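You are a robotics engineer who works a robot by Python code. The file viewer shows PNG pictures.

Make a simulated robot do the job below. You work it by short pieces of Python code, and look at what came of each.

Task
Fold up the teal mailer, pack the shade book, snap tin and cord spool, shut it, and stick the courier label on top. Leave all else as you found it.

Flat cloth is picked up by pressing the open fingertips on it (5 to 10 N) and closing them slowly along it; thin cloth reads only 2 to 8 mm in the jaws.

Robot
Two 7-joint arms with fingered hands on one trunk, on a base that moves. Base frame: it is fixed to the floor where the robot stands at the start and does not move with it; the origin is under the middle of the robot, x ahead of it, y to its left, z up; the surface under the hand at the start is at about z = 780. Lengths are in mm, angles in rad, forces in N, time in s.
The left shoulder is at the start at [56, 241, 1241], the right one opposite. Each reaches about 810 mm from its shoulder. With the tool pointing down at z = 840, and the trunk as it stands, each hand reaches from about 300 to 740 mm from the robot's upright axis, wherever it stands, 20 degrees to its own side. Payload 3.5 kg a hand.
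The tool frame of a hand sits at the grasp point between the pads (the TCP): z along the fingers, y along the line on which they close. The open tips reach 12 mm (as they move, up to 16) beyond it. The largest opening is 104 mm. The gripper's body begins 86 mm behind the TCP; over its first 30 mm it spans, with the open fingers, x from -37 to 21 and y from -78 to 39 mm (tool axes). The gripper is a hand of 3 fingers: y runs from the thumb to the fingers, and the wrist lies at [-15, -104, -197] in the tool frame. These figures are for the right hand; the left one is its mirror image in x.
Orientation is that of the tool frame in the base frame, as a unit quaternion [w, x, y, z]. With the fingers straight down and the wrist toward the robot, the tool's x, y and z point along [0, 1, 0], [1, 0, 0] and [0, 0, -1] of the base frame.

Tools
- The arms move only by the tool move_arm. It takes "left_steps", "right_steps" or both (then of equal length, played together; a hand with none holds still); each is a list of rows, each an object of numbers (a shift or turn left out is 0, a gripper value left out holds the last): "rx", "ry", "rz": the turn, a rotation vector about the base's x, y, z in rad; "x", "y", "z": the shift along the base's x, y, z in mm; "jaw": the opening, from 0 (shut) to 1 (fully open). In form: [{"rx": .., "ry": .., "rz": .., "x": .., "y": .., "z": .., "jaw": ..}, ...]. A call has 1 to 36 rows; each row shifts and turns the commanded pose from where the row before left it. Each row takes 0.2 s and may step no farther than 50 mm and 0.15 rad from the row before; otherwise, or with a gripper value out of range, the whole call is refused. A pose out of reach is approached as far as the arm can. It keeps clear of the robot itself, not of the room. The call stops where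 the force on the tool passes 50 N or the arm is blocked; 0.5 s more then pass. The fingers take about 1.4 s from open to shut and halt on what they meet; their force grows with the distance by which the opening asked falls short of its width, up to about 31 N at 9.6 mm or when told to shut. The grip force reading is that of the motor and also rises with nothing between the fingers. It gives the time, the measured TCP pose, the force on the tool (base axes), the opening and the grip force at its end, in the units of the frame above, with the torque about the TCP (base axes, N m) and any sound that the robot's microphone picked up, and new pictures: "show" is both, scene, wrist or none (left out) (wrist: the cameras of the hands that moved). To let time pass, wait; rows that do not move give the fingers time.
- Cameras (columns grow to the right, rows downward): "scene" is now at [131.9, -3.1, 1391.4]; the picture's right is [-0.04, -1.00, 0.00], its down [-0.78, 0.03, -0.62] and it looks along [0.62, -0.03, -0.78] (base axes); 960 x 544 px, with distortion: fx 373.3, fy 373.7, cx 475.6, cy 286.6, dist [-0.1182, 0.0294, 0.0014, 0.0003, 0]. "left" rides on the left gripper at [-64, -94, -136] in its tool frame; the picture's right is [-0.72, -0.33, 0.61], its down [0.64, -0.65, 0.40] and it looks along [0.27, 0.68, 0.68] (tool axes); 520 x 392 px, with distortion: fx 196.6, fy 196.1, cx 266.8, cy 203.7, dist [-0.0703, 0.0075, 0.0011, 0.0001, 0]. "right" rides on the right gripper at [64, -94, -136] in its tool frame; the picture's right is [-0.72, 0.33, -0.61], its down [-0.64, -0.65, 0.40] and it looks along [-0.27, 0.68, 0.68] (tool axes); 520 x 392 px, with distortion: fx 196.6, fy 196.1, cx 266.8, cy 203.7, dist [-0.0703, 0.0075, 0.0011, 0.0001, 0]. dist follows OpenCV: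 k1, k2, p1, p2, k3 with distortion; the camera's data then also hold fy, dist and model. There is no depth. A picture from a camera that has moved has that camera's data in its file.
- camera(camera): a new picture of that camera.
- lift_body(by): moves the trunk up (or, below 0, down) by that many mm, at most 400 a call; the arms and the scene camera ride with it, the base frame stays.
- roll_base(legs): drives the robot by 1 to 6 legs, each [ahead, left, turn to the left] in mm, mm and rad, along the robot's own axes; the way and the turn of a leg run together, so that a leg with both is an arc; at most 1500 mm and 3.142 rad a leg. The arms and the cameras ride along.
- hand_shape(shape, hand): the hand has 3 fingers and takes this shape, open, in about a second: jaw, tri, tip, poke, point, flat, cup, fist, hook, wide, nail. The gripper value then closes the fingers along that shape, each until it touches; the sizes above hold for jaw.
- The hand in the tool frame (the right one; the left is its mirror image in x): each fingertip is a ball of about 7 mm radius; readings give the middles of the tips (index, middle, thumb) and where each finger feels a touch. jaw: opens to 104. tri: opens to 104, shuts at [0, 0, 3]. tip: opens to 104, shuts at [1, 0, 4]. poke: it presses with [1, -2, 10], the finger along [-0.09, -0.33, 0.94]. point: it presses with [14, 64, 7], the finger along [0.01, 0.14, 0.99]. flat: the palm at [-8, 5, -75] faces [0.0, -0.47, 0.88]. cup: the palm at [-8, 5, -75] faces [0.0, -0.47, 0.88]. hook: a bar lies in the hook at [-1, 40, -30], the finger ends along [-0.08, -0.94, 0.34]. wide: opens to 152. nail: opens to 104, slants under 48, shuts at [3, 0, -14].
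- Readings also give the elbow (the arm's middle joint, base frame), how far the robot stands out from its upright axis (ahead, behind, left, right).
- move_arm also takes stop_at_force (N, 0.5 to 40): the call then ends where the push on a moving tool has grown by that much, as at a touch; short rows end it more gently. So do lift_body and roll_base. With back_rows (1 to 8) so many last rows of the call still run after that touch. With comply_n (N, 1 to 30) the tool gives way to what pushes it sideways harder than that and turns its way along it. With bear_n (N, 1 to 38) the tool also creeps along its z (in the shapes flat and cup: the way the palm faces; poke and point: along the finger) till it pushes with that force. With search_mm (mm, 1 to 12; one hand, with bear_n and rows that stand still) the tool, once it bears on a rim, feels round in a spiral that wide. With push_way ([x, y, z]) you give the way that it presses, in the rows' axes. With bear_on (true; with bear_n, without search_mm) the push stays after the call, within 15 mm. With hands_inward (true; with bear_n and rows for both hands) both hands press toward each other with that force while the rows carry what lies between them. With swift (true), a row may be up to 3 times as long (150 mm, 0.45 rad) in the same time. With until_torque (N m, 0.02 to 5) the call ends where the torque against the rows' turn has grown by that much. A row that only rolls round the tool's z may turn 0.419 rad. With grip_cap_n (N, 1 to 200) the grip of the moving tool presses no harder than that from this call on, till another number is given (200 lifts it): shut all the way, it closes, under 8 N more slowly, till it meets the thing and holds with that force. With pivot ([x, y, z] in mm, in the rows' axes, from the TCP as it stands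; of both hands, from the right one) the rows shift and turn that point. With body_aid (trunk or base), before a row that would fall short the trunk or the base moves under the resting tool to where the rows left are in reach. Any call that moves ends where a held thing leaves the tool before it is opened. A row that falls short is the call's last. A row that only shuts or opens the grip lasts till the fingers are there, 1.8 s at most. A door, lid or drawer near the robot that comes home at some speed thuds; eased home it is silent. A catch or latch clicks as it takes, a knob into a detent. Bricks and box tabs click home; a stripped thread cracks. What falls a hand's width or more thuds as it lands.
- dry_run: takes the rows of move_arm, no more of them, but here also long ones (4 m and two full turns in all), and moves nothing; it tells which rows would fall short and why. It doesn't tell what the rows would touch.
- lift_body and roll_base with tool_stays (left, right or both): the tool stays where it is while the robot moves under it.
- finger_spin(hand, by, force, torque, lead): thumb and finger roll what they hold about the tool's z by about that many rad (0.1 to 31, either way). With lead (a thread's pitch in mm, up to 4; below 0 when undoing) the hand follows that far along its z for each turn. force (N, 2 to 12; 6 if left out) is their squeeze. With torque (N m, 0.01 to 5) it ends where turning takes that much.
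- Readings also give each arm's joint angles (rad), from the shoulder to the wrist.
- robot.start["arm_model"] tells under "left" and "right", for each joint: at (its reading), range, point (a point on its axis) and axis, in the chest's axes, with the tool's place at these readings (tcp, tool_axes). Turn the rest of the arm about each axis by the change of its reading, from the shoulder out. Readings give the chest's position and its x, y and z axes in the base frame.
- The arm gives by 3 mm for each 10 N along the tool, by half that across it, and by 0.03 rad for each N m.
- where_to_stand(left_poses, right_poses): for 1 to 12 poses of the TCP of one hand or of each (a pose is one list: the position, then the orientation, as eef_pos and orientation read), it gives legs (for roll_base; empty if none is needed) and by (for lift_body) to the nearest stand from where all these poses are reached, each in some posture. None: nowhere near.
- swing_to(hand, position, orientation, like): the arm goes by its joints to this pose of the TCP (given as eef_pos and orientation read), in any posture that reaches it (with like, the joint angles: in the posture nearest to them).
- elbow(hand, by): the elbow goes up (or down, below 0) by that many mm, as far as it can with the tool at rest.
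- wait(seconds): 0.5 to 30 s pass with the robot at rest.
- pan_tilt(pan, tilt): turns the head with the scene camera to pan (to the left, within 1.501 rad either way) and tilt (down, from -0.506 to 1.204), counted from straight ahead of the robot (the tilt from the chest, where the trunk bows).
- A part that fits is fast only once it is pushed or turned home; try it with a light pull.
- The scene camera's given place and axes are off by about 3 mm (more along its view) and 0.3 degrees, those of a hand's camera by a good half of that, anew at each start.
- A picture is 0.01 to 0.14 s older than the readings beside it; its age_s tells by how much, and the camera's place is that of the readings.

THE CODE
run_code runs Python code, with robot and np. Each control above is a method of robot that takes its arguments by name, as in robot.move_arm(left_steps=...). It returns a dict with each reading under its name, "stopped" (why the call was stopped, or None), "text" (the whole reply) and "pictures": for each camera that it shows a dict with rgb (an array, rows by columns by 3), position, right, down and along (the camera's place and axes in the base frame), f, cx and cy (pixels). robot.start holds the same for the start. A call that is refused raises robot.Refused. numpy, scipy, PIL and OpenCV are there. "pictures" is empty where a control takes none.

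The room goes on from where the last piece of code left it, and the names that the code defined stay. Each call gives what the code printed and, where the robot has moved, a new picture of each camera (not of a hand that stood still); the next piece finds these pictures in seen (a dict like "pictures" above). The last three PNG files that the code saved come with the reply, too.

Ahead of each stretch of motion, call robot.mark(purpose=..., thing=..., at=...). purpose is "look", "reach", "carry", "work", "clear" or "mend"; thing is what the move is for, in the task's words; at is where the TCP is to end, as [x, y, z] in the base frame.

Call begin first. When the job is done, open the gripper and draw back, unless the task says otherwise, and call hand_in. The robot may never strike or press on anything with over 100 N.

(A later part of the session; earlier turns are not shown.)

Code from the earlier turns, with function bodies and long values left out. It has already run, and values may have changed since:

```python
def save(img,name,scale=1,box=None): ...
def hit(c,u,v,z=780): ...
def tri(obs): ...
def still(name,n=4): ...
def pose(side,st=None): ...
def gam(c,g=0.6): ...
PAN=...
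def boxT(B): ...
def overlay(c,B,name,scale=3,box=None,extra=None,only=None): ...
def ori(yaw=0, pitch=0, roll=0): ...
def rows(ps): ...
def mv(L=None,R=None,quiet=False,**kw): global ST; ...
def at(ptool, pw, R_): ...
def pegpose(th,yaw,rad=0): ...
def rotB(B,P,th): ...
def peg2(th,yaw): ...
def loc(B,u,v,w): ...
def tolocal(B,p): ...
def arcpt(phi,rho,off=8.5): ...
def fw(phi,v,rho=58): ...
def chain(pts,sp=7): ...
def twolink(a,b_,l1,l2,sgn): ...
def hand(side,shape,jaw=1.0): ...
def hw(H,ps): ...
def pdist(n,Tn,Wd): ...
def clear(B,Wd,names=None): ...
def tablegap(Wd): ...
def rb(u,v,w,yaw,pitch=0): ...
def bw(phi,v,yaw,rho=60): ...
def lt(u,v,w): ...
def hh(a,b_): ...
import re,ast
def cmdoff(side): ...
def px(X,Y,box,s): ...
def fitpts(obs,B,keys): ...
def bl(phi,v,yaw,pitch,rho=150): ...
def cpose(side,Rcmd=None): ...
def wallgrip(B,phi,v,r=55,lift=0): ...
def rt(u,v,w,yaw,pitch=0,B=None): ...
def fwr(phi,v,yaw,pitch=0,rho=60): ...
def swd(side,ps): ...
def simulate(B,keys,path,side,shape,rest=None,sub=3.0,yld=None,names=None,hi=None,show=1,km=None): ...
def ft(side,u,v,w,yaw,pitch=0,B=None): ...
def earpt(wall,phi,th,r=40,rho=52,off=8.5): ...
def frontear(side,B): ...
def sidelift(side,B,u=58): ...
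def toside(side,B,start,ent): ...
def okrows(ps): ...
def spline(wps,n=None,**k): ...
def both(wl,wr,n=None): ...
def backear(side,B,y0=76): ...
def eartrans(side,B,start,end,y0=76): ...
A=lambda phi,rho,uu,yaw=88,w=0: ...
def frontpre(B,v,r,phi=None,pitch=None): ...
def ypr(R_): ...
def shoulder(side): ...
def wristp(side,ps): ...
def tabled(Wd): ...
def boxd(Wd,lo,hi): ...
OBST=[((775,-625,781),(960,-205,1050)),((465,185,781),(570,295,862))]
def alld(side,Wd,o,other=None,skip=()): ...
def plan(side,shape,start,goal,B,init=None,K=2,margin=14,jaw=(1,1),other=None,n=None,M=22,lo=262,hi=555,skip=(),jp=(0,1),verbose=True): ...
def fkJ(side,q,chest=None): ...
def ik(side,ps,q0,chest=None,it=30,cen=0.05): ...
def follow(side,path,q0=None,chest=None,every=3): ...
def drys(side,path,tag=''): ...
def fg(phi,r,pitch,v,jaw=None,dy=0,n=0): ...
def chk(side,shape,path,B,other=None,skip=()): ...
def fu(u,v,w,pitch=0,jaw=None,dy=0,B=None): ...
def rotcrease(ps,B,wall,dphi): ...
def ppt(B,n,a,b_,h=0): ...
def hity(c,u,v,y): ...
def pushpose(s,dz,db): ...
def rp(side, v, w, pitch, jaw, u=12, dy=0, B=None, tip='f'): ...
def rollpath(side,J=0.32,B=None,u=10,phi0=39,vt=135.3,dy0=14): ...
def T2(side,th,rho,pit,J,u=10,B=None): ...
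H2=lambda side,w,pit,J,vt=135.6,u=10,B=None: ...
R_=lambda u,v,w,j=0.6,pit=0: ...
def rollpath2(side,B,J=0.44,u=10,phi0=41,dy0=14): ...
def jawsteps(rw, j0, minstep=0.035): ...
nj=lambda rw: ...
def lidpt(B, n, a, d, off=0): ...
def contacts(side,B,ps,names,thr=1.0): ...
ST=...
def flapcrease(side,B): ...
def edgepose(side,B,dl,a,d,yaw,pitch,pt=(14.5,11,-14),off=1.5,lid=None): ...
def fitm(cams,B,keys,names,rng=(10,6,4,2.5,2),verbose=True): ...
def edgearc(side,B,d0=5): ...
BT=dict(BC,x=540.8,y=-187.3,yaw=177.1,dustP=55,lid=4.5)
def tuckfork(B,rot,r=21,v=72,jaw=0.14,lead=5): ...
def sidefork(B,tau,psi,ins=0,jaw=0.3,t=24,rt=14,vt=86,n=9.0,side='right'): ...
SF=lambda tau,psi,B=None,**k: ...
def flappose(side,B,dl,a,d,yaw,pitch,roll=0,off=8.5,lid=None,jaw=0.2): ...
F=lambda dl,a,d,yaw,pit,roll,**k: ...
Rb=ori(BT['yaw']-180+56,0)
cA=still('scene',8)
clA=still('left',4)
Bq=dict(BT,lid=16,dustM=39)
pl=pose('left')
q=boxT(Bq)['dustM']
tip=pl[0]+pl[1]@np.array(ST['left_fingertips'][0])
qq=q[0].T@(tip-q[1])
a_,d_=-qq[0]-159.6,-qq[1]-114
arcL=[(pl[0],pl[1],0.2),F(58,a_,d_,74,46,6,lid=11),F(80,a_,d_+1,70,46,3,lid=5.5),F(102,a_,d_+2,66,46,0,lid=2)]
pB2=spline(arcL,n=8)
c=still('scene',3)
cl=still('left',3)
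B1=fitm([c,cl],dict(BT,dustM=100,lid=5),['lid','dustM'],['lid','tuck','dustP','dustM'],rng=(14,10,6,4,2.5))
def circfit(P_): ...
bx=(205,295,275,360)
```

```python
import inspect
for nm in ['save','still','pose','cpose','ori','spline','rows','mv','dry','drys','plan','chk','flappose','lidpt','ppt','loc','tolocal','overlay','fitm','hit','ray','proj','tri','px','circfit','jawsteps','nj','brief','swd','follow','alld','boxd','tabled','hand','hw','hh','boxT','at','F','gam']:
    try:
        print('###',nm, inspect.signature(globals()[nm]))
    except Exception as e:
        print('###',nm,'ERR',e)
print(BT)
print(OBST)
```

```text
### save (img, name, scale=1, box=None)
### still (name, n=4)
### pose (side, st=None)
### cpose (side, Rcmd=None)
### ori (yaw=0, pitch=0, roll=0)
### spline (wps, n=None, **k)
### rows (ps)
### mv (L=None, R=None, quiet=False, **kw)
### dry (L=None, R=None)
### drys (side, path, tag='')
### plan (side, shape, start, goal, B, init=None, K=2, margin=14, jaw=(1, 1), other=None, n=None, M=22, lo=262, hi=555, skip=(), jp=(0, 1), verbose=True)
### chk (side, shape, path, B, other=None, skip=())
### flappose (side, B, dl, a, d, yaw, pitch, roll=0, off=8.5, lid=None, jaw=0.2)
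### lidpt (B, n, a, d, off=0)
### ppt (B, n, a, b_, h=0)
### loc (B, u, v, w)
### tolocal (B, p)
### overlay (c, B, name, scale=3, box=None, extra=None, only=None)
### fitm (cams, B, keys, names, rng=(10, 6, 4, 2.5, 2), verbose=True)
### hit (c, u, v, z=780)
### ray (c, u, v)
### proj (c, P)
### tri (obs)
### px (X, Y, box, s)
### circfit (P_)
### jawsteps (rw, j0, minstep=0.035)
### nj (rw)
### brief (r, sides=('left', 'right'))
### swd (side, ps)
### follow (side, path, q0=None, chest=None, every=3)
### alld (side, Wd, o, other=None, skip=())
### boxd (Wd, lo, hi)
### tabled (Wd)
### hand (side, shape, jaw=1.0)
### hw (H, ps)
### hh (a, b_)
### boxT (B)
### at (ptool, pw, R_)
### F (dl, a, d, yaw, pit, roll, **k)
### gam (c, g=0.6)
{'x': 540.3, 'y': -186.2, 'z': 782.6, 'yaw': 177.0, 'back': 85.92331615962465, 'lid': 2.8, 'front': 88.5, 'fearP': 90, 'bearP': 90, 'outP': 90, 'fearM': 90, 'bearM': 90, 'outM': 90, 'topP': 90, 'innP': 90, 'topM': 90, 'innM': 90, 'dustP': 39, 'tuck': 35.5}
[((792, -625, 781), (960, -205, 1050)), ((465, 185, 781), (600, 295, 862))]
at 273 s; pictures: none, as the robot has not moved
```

```python
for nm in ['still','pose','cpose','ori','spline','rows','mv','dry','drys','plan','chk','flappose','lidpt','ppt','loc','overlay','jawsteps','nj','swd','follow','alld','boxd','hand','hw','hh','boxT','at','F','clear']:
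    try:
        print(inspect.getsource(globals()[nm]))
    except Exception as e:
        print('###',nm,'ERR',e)
c0=still('s0')
```

```text
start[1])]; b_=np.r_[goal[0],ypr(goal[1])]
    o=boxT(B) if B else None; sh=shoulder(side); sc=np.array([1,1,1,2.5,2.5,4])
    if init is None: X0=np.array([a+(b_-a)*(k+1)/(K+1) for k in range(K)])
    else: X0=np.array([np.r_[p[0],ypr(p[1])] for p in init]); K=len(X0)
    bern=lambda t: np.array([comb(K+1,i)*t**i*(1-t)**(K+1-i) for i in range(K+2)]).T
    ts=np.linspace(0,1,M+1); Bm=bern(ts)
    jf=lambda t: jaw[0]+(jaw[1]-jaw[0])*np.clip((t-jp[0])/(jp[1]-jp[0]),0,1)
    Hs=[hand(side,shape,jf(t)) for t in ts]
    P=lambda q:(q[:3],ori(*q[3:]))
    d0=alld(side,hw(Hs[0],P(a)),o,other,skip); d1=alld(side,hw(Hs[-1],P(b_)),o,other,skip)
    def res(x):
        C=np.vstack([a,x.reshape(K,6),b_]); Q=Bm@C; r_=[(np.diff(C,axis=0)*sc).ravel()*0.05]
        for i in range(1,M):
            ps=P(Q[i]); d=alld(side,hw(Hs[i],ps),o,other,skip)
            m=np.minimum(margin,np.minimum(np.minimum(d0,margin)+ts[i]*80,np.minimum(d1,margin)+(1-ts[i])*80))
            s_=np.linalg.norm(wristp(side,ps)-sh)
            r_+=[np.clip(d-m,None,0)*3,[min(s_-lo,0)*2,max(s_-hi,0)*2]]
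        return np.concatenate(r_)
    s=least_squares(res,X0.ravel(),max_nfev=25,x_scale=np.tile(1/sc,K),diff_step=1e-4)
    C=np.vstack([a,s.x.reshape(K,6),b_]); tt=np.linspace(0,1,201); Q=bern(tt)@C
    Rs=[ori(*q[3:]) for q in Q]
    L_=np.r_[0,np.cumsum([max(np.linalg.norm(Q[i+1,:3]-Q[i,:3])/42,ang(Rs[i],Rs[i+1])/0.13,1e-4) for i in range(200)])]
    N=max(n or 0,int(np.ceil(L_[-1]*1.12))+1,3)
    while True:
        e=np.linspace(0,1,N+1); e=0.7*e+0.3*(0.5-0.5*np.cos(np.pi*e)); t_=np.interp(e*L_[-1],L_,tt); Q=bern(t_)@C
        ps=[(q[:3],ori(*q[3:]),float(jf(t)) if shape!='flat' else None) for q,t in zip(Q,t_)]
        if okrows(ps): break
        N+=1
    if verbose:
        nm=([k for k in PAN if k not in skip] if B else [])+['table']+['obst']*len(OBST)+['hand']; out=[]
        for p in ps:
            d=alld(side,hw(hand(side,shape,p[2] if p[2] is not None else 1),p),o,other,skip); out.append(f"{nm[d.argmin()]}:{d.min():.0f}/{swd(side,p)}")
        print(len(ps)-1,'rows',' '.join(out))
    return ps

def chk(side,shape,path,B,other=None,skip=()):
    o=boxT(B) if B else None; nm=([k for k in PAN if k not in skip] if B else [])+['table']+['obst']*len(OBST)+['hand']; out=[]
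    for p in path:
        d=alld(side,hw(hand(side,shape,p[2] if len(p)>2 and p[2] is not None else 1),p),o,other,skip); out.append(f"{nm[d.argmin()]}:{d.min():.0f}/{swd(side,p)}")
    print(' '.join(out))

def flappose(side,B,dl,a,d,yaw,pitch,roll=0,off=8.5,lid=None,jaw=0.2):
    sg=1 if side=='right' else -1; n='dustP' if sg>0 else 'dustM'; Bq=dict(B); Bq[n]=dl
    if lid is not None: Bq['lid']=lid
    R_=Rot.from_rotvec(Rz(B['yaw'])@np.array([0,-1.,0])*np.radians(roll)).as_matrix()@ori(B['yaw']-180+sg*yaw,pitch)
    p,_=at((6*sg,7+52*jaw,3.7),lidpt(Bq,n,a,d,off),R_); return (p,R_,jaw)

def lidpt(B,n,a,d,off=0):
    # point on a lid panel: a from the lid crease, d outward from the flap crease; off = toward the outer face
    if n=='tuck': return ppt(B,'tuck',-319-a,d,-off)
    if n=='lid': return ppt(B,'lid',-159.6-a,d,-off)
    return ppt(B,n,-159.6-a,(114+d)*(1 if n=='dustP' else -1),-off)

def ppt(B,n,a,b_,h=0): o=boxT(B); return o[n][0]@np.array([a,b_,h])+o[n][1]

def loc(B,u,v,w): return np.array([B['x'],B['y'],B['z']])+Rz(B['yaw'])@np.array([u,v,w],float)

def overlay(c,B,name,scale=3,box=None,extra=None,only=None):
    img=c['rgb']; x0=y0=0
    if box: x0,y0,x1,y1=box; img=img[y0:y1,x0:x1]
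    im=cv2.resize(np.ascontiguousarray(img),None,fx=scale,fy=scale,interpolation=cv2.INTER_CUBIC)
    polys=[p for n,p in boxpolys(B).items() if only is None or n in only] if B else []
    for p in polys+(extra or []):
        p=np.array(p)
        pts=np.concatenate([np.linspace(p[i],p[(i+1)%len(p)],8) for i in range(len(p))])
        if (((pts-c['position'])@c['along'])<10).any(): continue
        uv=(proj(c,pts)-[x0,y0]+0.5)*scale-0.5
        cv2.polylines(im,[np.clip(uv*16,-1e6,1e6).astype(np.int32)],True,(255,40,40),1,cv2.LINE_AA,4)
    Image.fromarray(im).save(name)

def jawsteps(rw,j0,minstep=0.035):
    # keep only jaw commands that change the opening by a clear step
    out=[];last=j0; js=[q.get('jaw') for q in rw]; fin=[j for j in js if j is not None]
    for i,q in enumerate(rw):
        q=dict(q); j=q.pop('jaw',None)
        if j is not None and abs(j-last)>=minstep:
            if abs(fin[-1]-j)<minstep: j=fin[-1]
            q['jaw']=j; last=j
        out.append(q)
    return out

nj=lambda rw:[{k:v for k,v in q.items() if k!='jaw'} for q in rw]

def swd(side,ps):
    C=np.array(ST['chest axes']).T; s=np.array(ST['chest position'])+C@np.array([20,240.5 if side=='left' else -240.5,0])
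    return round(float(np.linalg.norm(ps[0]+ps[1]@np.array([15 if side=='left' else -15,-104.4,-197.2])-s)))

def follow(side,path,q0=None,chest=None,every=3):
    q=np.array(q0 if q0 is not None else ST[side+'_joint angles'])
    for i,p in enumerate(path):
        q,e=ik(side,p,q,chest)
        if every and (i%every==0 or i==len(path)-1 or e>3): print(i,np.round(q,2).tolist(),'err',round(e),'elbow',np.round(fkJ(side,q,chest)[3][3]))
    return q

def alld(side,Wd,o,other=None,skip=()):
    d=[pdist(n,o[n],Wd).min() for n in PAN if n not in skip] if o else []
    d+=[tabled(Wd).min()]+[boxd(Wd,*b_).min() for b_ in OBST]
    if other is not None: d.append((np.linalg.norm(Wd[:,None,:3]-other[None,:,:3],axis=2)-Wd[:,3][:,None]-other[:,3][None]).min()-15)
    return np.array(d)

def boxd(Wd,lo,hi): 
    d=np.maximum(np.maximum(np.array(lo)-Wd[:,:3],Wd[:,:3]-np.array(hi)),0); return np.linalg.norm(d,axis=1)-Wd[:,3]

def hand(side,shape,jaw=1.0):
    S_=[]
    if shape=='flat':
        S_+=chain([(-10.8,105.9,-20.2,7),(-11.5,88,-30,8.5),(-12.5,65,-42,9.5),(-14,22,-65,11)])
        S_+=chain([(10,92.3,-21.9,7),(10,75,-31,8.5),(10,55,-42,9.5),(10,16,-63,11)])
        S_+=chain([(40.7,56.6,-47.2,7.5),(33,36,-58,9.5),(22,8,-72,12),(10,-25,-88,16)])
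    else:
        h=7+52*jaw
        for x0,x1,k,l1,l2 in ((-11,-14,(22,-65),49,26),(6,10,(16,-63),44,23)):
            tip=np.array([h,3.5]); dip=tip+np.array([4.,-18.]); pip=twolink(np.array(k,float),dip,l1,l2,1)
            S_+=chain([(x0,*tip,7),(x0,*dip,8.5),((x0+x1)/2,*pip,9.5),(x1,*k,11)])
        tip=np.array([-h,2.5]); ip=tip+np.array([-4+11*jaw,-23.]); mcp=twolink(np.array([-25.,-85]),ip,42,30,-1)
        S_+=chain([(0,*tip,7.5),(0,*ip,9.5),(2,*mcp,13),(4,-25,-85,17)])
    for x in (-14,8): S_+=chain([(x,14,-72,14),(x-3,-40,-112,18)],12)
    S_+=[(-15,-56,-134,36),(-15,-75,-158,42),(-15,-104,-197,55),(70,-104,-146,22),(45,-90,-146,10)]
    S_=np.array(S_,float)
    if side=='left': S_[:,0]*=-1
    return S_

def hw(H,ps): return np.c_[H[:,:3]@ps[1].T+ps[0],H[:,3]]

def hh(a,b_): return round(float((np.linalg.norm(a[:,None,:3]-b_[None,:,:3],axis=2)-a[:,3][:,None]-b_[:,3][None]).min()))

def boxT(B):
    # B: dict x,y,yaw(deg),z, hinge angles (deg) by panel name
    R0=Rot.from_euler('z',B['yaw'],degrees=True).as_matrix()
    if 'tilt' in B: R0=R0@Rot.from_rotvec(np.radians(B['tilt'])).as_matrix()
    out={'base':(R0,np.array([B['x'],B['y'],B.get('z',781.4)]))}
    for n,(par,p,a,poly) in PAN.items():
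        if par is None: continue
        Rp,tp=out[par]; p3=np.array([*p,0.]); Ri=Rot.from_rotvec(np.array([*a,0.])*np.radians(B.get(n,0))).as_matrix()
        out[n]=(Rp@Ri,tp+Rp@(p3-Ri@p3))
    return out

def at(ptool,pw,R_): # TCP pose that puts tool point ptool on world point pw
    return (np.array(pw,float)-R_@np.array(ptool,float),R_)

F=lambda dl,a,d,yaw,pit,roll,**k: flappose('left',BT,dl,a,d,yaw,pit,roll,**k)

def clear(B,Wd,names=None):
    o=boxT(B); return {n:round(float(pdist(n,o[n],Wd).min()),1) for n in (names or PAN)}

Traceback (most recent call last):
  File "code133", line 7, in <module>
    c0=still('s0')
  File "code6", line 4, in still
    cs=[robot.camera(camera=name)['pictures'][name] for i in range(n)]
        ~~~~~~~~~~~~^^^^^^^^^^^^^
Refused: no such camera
at 273 s; pictures: none, as the robot has not moved
```

```python
c0=still('scene'); save(c0['rgb'],'s0.png',2)
print(PAN)
```

```text
{'base': (None, None, None, [(-82, -125.5), (82, -125.5), (82, 125.5), (-82, 125.5)]), 'front': ('base', (82, 0), (0, -1), [(82, -122), (156.5, -122), (156.5, 122), (82, 122)]), 'back': ('base', (-82, 0), (0, 1), [(-159.6, -122), (-82, -122), (-82, 122), (-159.6, 122)]), 'lid': ('back', (-159.6, 0), (0, 1), [(-319, -114), (-159.6, -114), (-159.6, 114), (-319, 114)]), 'tuck': ('lid', (-319, 0), (0, 1), [(-319, -109.5), (-372, -109.5), (-385, -104), (-390, -92), (-390, 92), (-385, 104), (-372, 109.5), (-319, 109.5)]), 'fearP': ('front', (0, 122), (1, 0), [(85, 122), (85, 199), (140, 199), (151, 176), (154, 122)]), 'bearP': ('back', (0, 122), (1, 0), [(-85, 122), (-85, 199), (-141, 199), (-152, 176), (-157, 122)]), 'outP': ('base', (0, 125.5), (1, 0), [(-82, 125.5), (82, 125.5), (82, 203.5), (-82, 203.5)]), 'topP': ('outP', (0, 203.5), (1, 0), [(-78, 203.5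), (78, 203.5), (78, 210), (-78, 210)]), 'innP': ('topP', (0, 210), (1, 0), [(-78, 210), (78, 210), (76, 284), (-76, 284)]), 'dustP': ('lid', (0, 114), (1, 0), [(-163, 114), (-168, 131), (-187, 154), (-208, 170), (-230, 182), (-288, 182), (-311, 114)]), 'fearM': ('front', (0, -122), (-1, 0), [(85, -122), (85, -199), (140, -199), (151, -176), (154, -122)]), 'bearM': ('back', (0, -122), (-1, 0), [(-85, -122), (-85, -199), (-141, -199), (-152, -176), (-157, -122)]), 'outM': ('base', (0, -125.5), (-1, 0), [(-82, -125.5), (82, -125.5), (82, -203.5), (-82, -203.5)]), 'topM': ('outM', (0, -203.5), (-1, 0), [(-78, -203.5), (78, -203.5), (78, -210), (-78, -210)]), 'innM': ('topM', (0, -210), (-1, 0), [(-78, -210), (78, -210), (76, -284), (-76, -284)]), 'dustM': ('lid', (0, -114), (-1, 0), [(-163, -114), (-168, -131), (-187, -154), (-208, -170), (-230, -182), (-288, -182), (-311, -114)])}
at 273 s; pictures: s0.png
```

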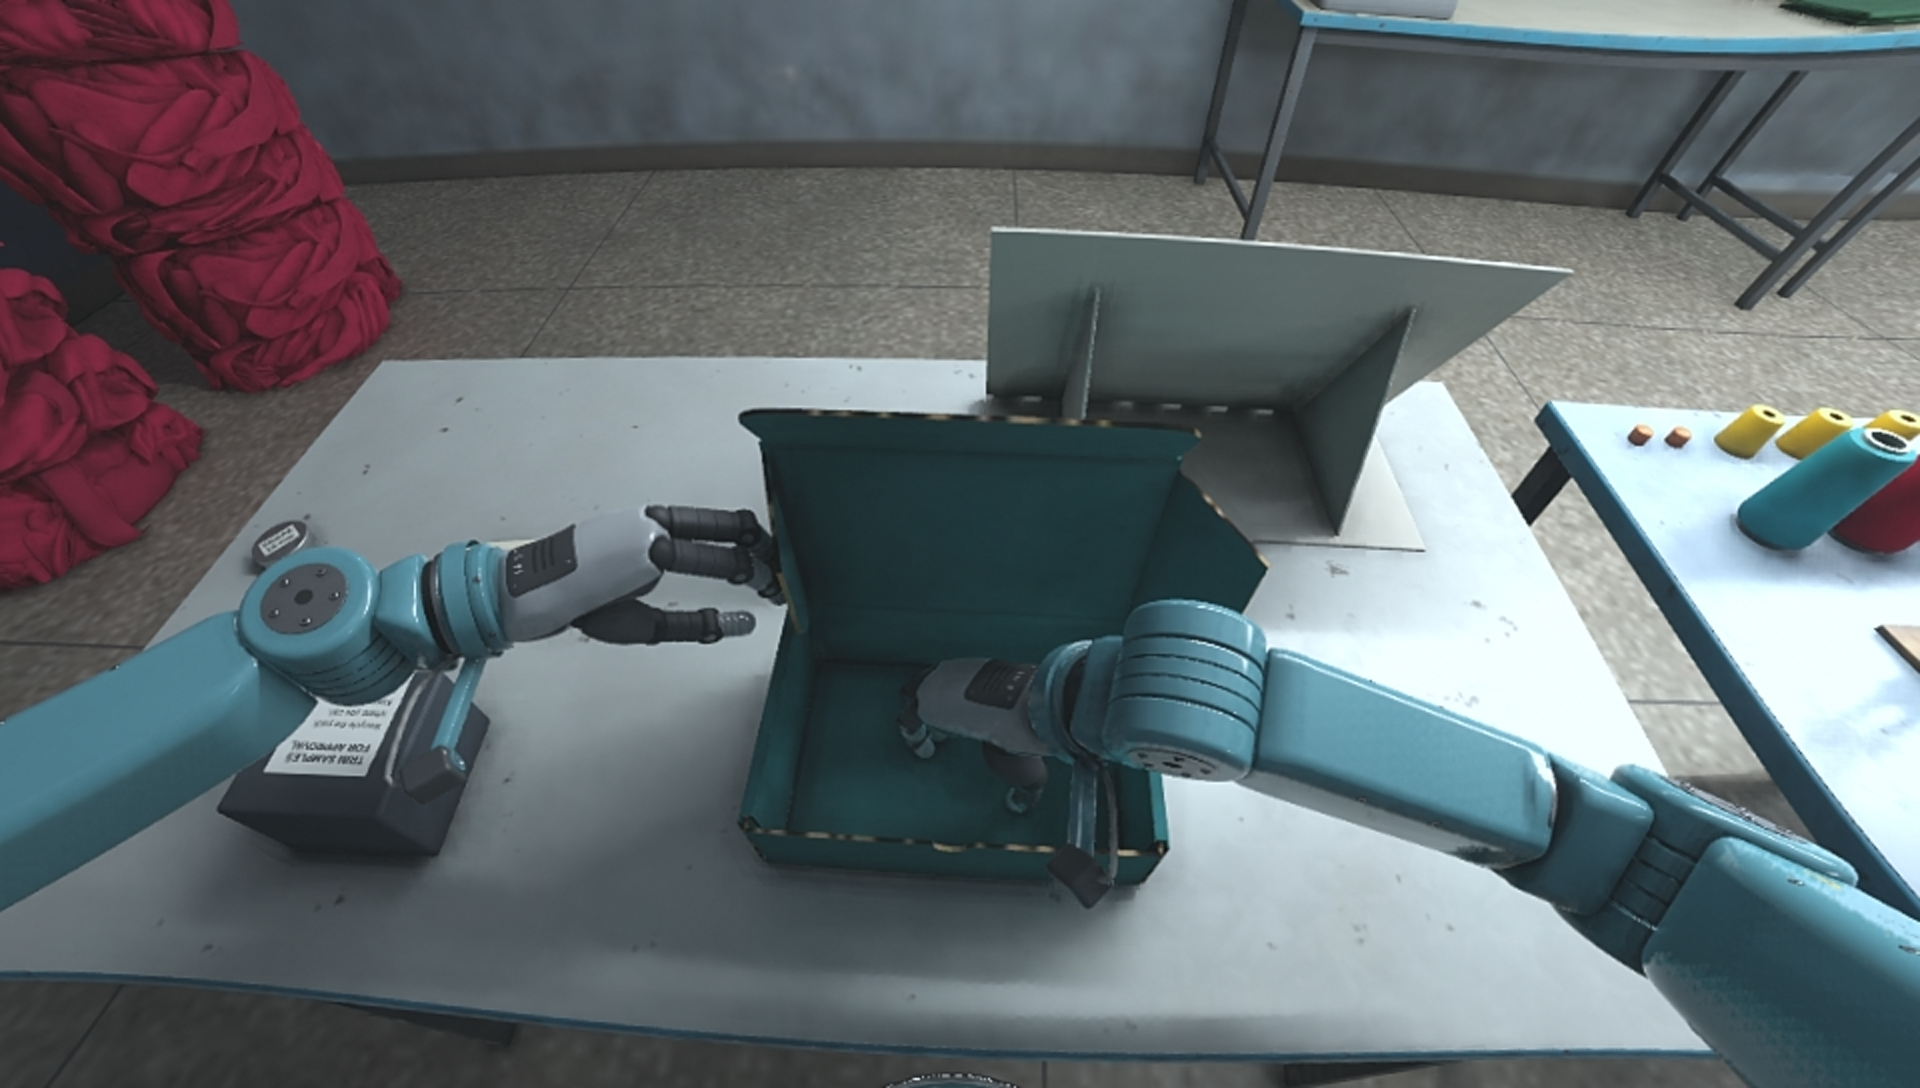

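```python
PL=pose('left'); print(PL[0],ypr(PL[1]), ST['left_opening'] if 'left_opening' in ST else [k for k in ST if k.startswith('left')])
Bc=dict(BT,dustM=106)
print(contacts('left',Bc,(PL[0],PL[1],0.2),['dustM','lid','outM','topM']))
for dl in (106,90,70,55,45):
    p=F(dl,71,49,66,46,0); print(dl,p[0].round(),ypr(p[1]).round())
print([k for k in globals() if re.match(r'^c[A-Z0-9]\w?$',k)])
save(gam(cA)['rgb'] if isinstance(gam(cA),dict) else gam(cA),'a.png',4,(60,180,360,440))
```

```text
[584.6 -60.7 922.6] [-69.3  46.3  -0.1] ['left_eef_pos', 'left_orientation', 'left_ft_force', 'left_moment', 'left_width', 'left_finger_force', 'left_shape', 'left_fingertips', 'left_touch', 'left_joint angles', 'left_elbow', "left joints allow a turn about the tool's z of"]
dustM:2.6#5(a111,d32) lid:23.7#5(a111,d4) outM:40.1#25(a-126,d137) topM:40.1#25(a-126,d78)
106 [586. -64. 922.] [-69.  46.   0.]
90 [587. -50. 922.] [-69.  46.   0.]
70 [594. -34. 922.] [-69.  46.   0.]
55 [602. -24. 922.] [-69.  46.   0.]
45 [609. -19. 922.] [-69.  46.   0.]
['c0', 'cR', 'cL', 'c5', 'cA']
at 273 s; pictures: a.png
```

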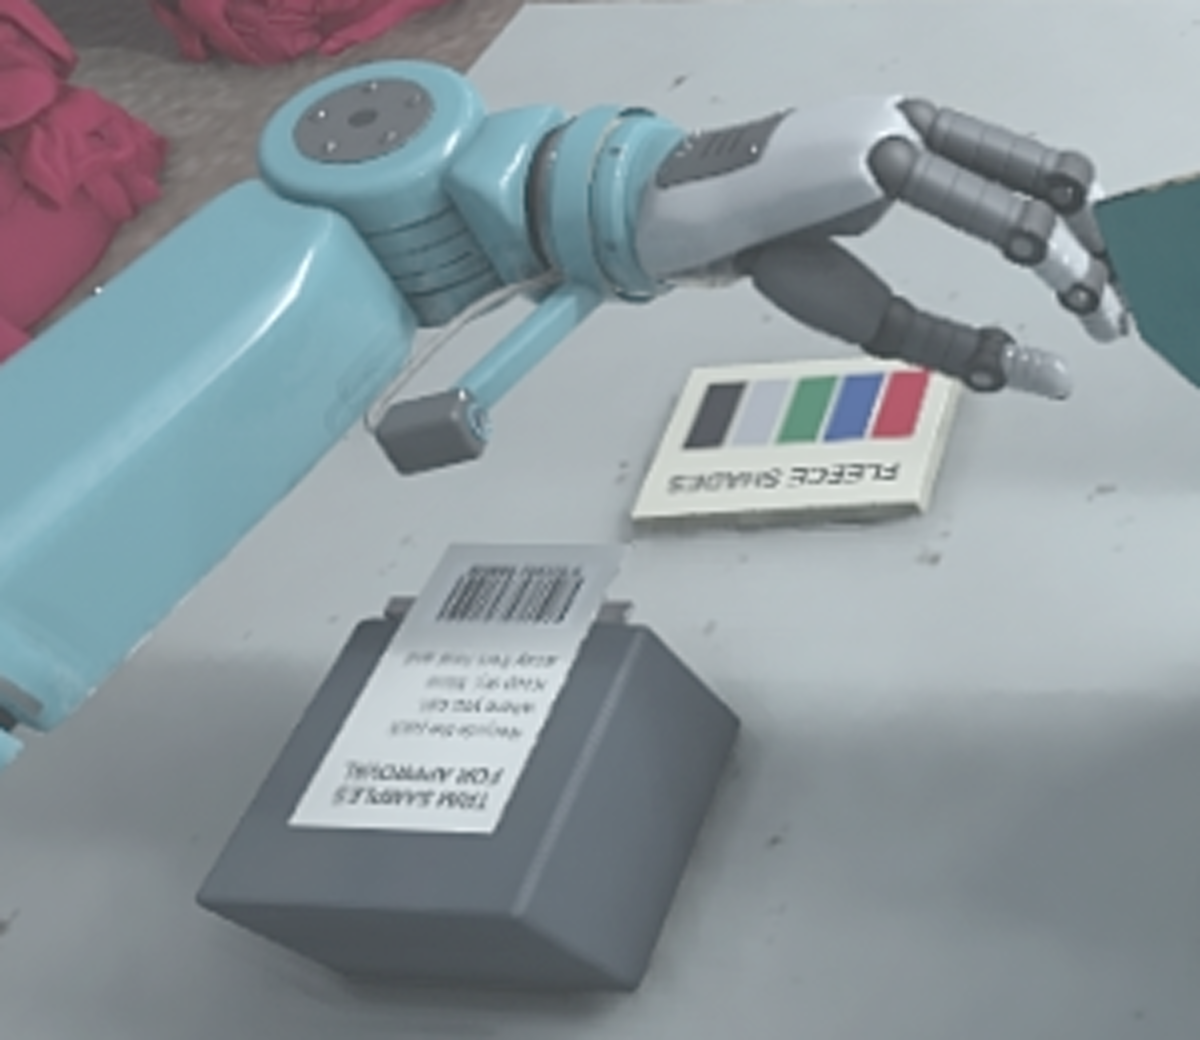

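```python
off0=PL[0]-F(106,71,49,66,46,0)[0]
rel=[(PL[0],PL[1],0.2)]+[(F(dl,71,49,66,46,0)[0]+off0*k,PL[1],0.2) for dl,k in ((96,1),(80,1),(62,0.6),(46,0.3))]
rel.append((rel[-1][0]+[8,24,2],ori(-66,43),0.2))
Bn=dict(BT,dustM=55)
goal=(np.array([707,201,862.]),ori(4.5,0))
HR=hw(hand('right','jaw',0.58),pose('right'))
p2=plan('left','jaw',rel[-1],goal,Bn,jaw=(0.2,1),other=HR,jp=(0.15,0.9))
pathL=rel+p2[1:]
for p in pathL: print(p[0].round(),ypr(p[1]).round(),round(p[2],2))
drys('left',pathL); follow('left',pathL)
```

```text
14 rows dustM:29/375 dustM:40/368 dustM:53/362 dustM:68/355 dustM:84/349 obst:85/345 obst:75/343 obst:66/343 obst:53/346 obst:43/353 obst:35/361 obst:32/372 obst:32/384 obst:36/397 obst:41/409
[585. -61. 923.] [-69.  46.  -0.] 0.2
[585. -52. 923.] [-69.  46.  -0.] 0.2
[588. -39. 923.] [-69.  46.  -0.] 0.2
[597. -27. 922.] [-69.  46.  -0.] 0.2
[608. -19. 922.] [-69.  46.  -0.] 0.2
[616.   5. 924.] [-66.  43.   0.] 0.2
[621.  16. 921.] [-62.  41.  -0.] 0.2
[626.  28. 917.] [-58.  38.   0.] 0.2
[633.  41. 913.] [-53.  35.   0.] 0.23
[639.  56. 908.] [-48.  32.   0.] 0.31
[646.  71. 903.] [-42.  29.   0.] 0.4
[654.  87. 898.] [-37.  25.   0.] 0.48
[661. 103. 893.] [-31.  21.   0.] 0.57
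[669. 120. 888.] [-25.  18.   0.] 0.66
[677. 136. 883.] [-19.  14.   0.] 0.75
[684. 151. 878.] [-14.  11.   0.] 0.83
[690. 165. 873.] [-8.  8. -0.] 0.91
[697. 179. 869.] [-4.  5.  0.] 0.98
[702. 190. 865.] [1. 2. 0.] 1.0
[707. 201. 862.] [ 5. -0.  0.] 1.0
 every row is in reach
0 [0.53, 1.1, -0.68, 2.08, 2.39, -0.46, -1.37] err 0 elbow [ 303.  318. 1003.]
3 [0.41, 1.07, -0.48, 1.99, 2.38, -0.63, -1.37] err 0 elbow [290. 315. 992.]
6 [0.39, 1.13, -0.39, 1.97, 2.26, -0.6, -1.2] err 0 elbow [ 284.  325. 1008.]
9 [0.49, 1.32, -0.58, 2.06, 1.91, -0.34, -0.73] err 0 elbow [ 280.  345. 1060.]
12 [0.65, 1.35, -0.71, 2.08, 1.07, -0.46, 0.25] err 0 elbow [ 287.  348. 1074.]
15 [0.73, 1.24, -0.67, 2.0, 0.89, -0.83, 0.53] err 0 elbow [ 308.  337. 1053.]
18 [0.84, 1.13, -0.69, 1.84, 0.86, -1.1, 0.62] err 0 elbow [ 337.  322. 1037.]
19 [0.88, 1.1, -0.7, 1.79, 0.86, -1.16, 0.63] err 0 elbow [ 345.  317. 1034.]
at 273 s; pictures: scene
```

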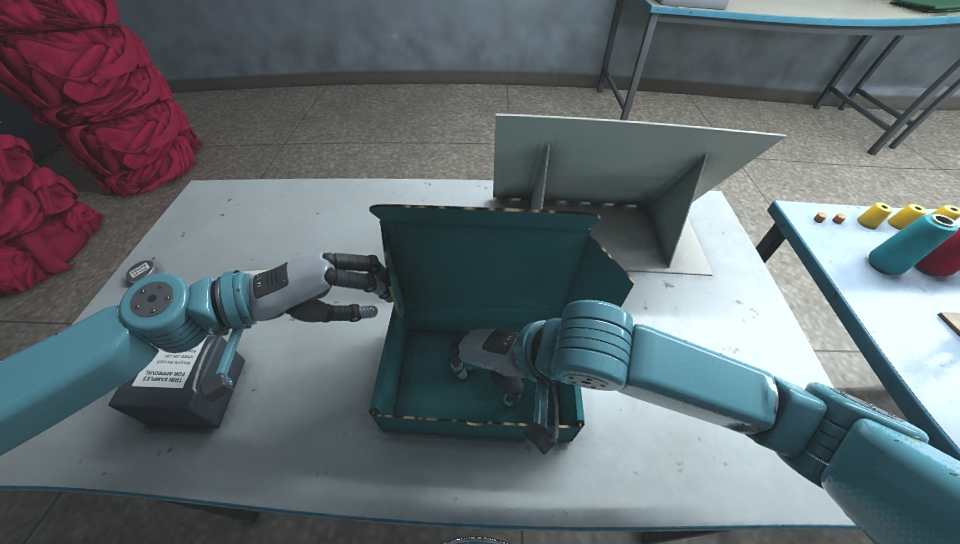

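```python
robot.mark(purpose='reach',thing='shade book',at=[707,201,862])
mv(L=jawsteps(rows(pathL),0.2))
cl=still('left'); cs=still('scene'); save(cl['rgb'],'l.png',2); save(cs['rgb'],'s.png',2)
```

```text
t 278.2 stopped: None
left [709.  198.8 860.7] z-axis [0.0, 0.0, -1.0] y-axis [1.0, 0.08, 0.0] F [-0.1, 0.2, 0.3] M [-0.01, -0.01, -0.02] w 100.5 g 0.1 q [1.05, 1.16, -0.95, 1.78, 0.9, -1.08, 0.72] elbow [351.1, 323.7, 1056.6]
right [ 536.3 -195.8  794.3] z-axis [0.01, 0.0, -1.0] y-axis [0.59, 0.81, 0.01] F [-0.5, -1.2, 26.1] M [-0.41, 0.32, 0.01] w 58.7 g 0.4 q [0.84, 0.53, -1.15, 2.16, 0.58, -1.26, 0.41] elbow [410.2, -550.2, 927.3]
  >> right_still pressing with: 27
  >> right_touch: [[9.9, 38.1, 11.8], [-7.5, 35.2, 12.3], [2.9, -44.3, 10.7]]
  >> left joints allow a turn about the tool's z of: [1.92, -2.618]
at 278 s; pictures: scene, left, l.png, s.png
```

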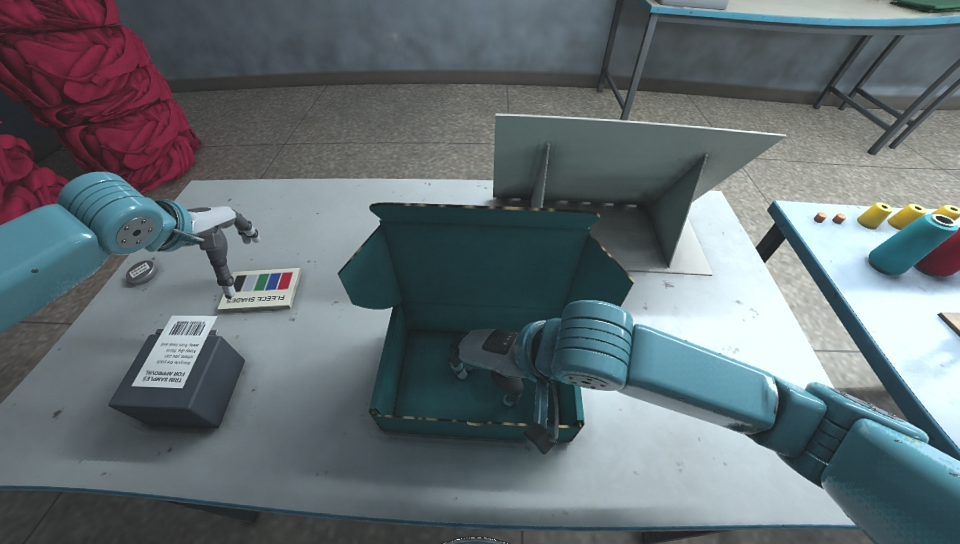

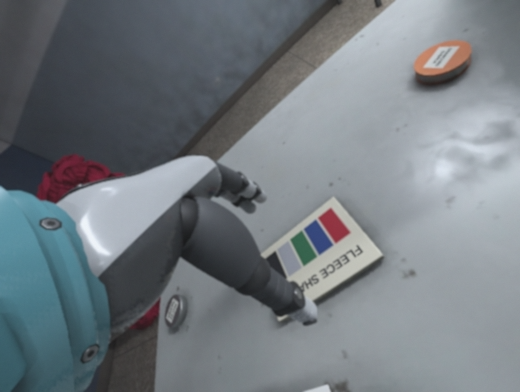

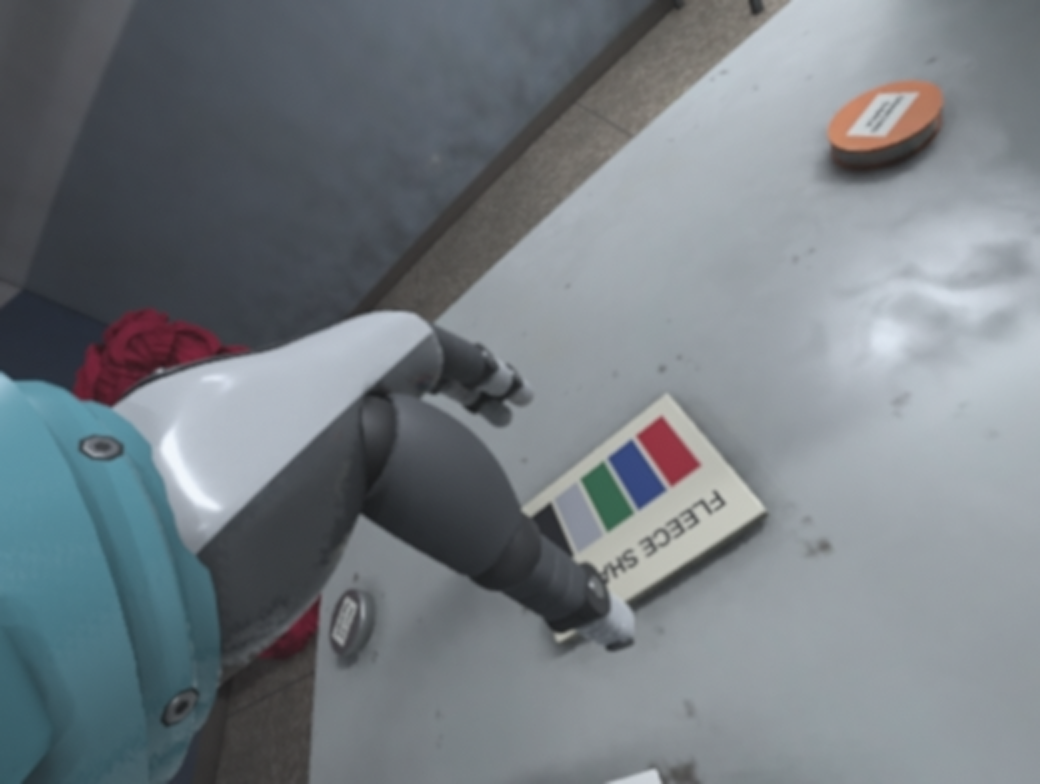

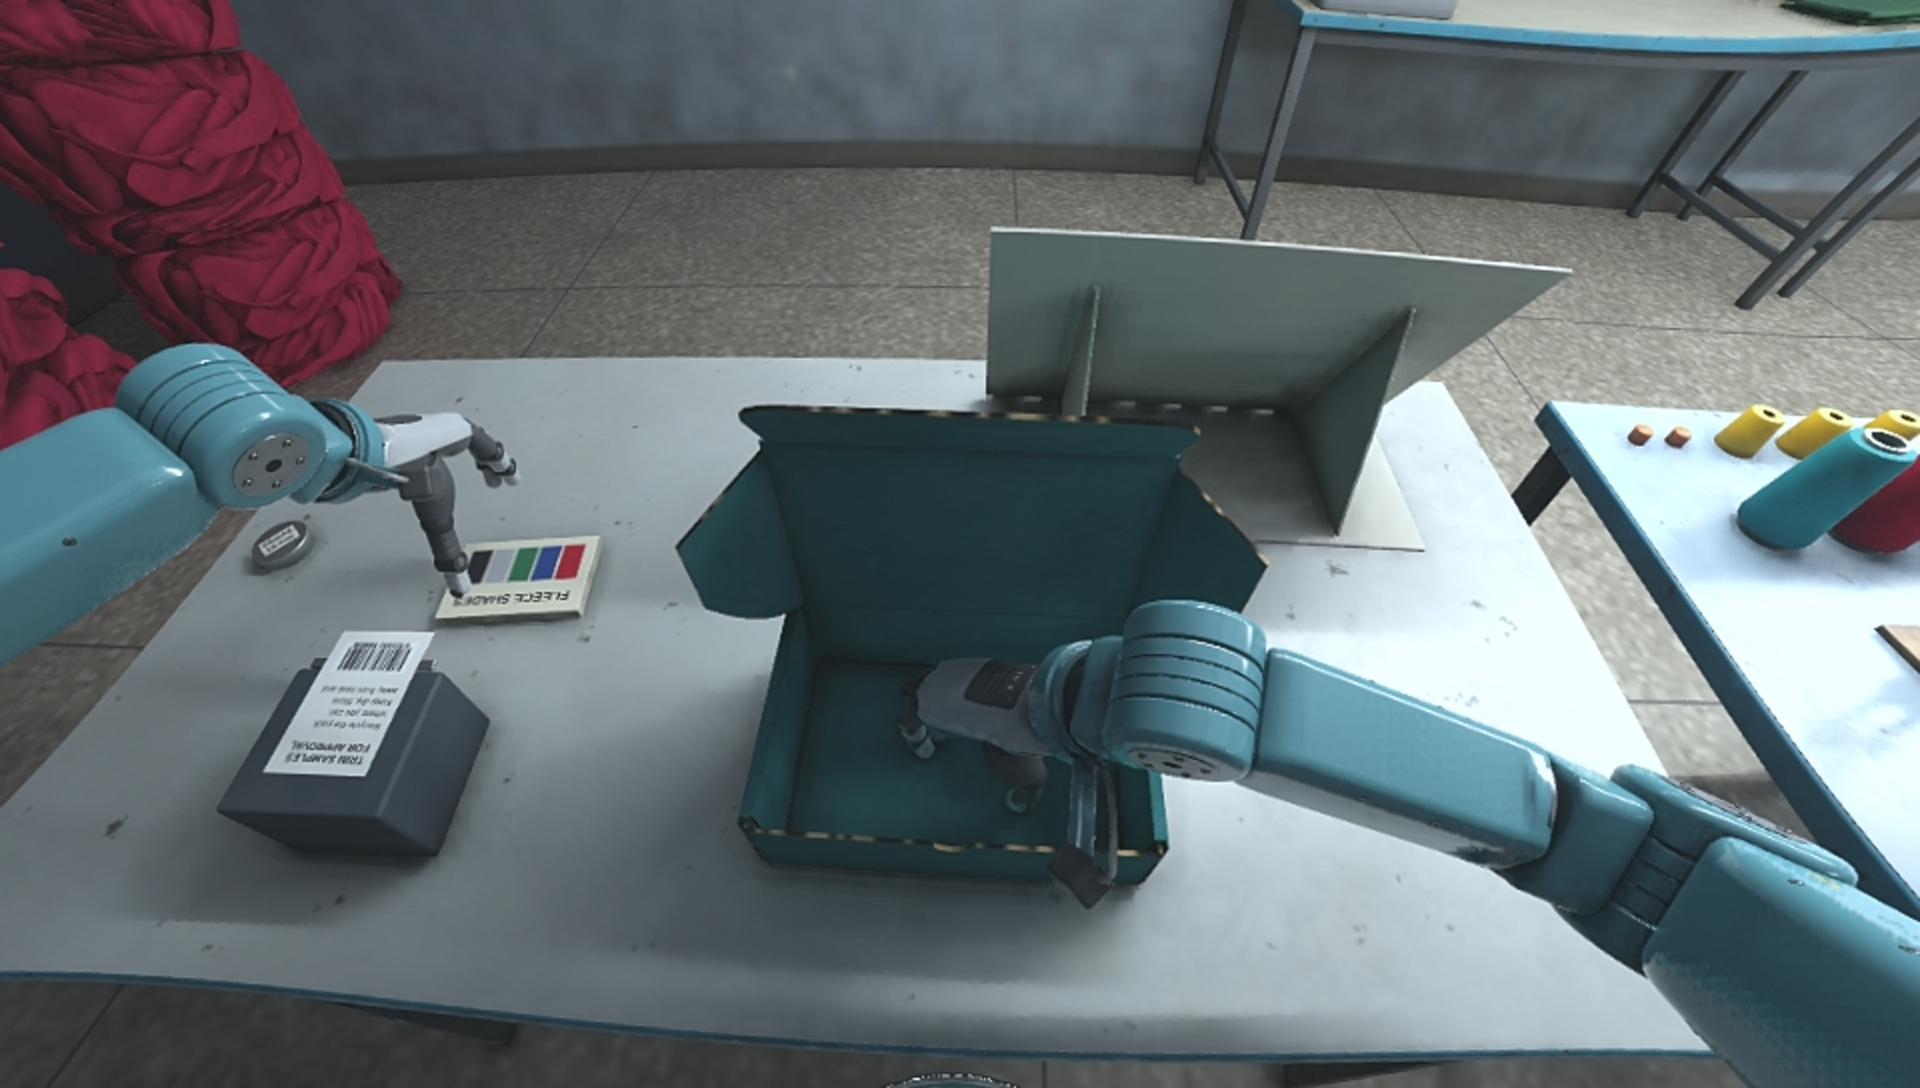

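```python
cB=cs; clB=cl
bx=(200,250,320,330); save(cs['rgb'],'a.png',9,bx)
bl=(250,180,400,340); save(cl['rgb'],'b.png',7,bl)
BT['dustM']=42; BT=fitm([cs],BT,['dustM','dustP','lid','tuck'],['lid','dustM','dustP','tuck']) or BT
print(BT)
overlay(cs,BT,'c.png',3,(320,170,660,460))
```

```text
fit {'dustM': 52.1, 'dustP': 43.9, 'lid': 8.3, 'tuck': 32.8} n [19] med 0.17
{'x': 540.3, 'y': -186.2, 'z': 782.6, 'yaw': 177.0, 'back': 85.92331615962465, 'lid': 8.272070685584616, 'front': 88.5, 'fearP': 90, 'bearP': 90, 'outP': 90, 'fearM': 90, 'bearM': 90, 'outM': 90, 'topP': 90, 'innP': 90, 'topM': 90, 'innM': 90, 'dustP': 43.86981374266545, 'tuck': 32.82674046355749, 'dustM': 52.11922886592026, 'tilt': [0, 0, 0]}
at 278 s; pictures: a.png, b.png, c.png
```

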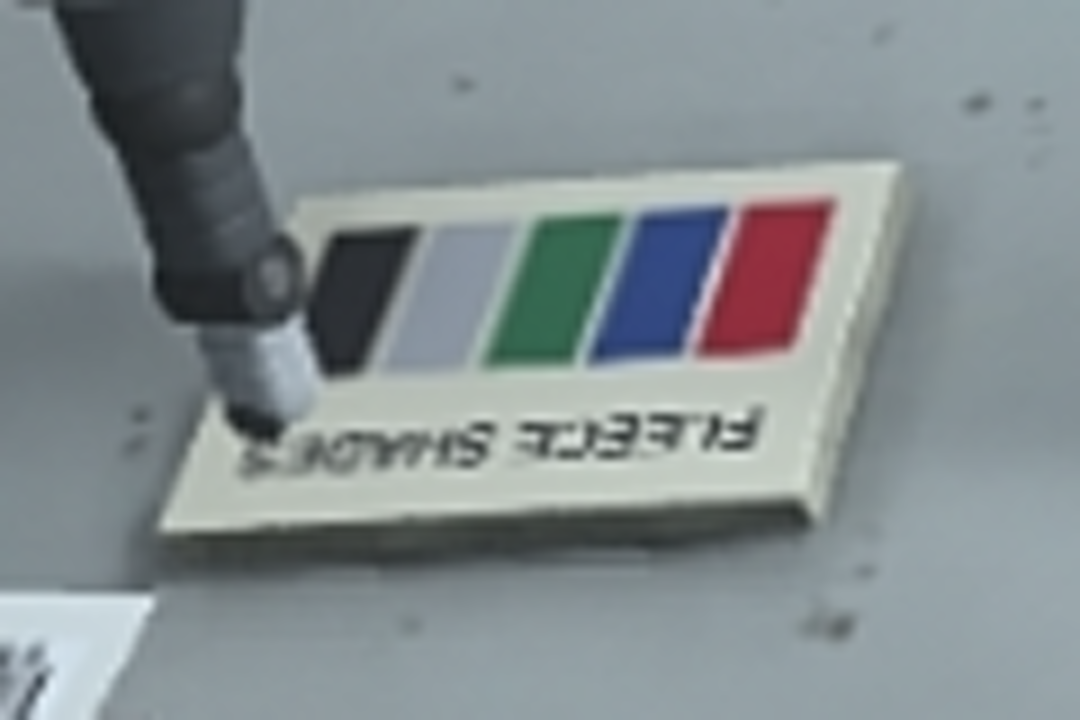

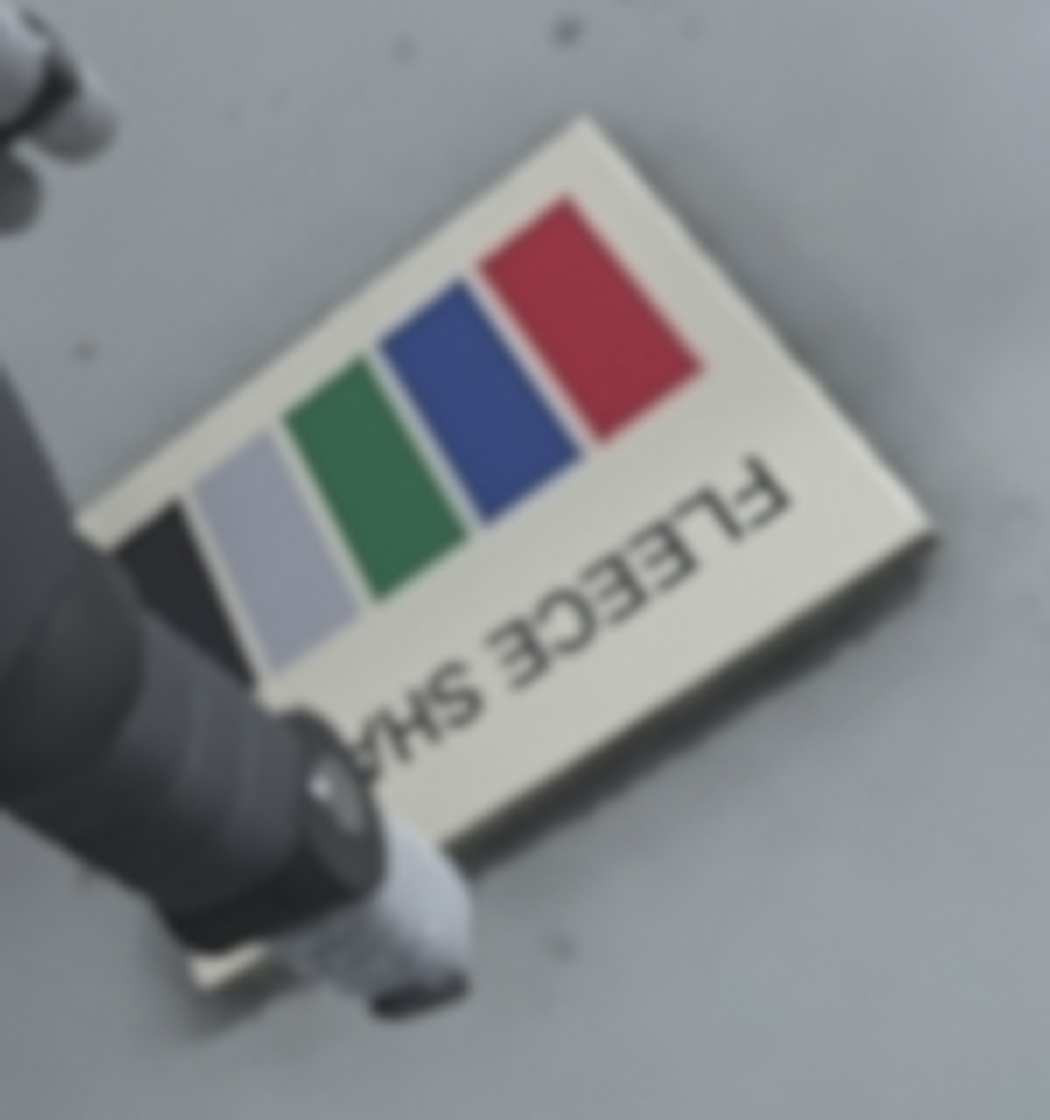

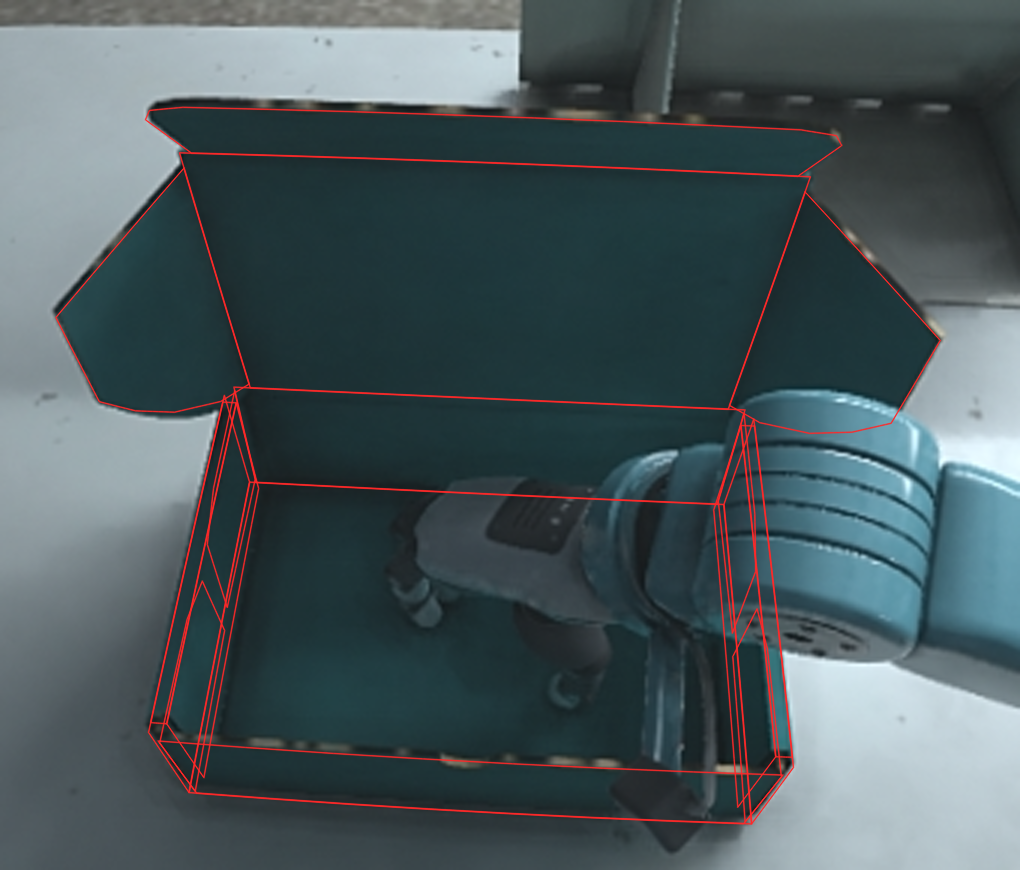

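```python
S_=[(900,160),(802,496),(160,531),(297,200)]; L_=[(584,116),(933,528),(203,986)]
for s_,l_ in zip(S_,L_):
    print(tri([(cs,*px(*s_,bx,9)),(cl,*px(*l_,bl,7))]), hit(cs,*px(*s_,bx,9),793).round(1), hit(cl,*px(*l_,bl,7),793).round(1))
print(hit(cs,*px(*S_[3],bx,9),793).round(1))
PR=cpose('right',Rb); print(PR[0],ypr(PR[1]),pose('right')[0],ypr(pose('right')[1]))
```

```text
(array([757.1, 140.8, 791.7]), [1.6737415084744398, 1.6737415084742484]) [753.8 139.9 793. ] [758.1 140.3 793. ]
(array([673.3, 135.1, 790. ]), [1.0688943719363782, 1.0688943719363533]) [670.2 133.6 793. ] [673.4 134.4 793. ]
(array([667.1, 269.2, 784.2]), [0.29266929804649794, 0.29266929804667907]) [660.9 261.7 793. ] [665.2 263.  793. ]
[743.9 268.6 793. ]
[ 535.5 -198.   782. ] [53.2 -0.   0. ] [ 536.3 -195.8  794.3] [54.1  0.5 -0.3]
at 278 s; pictures: scene
```

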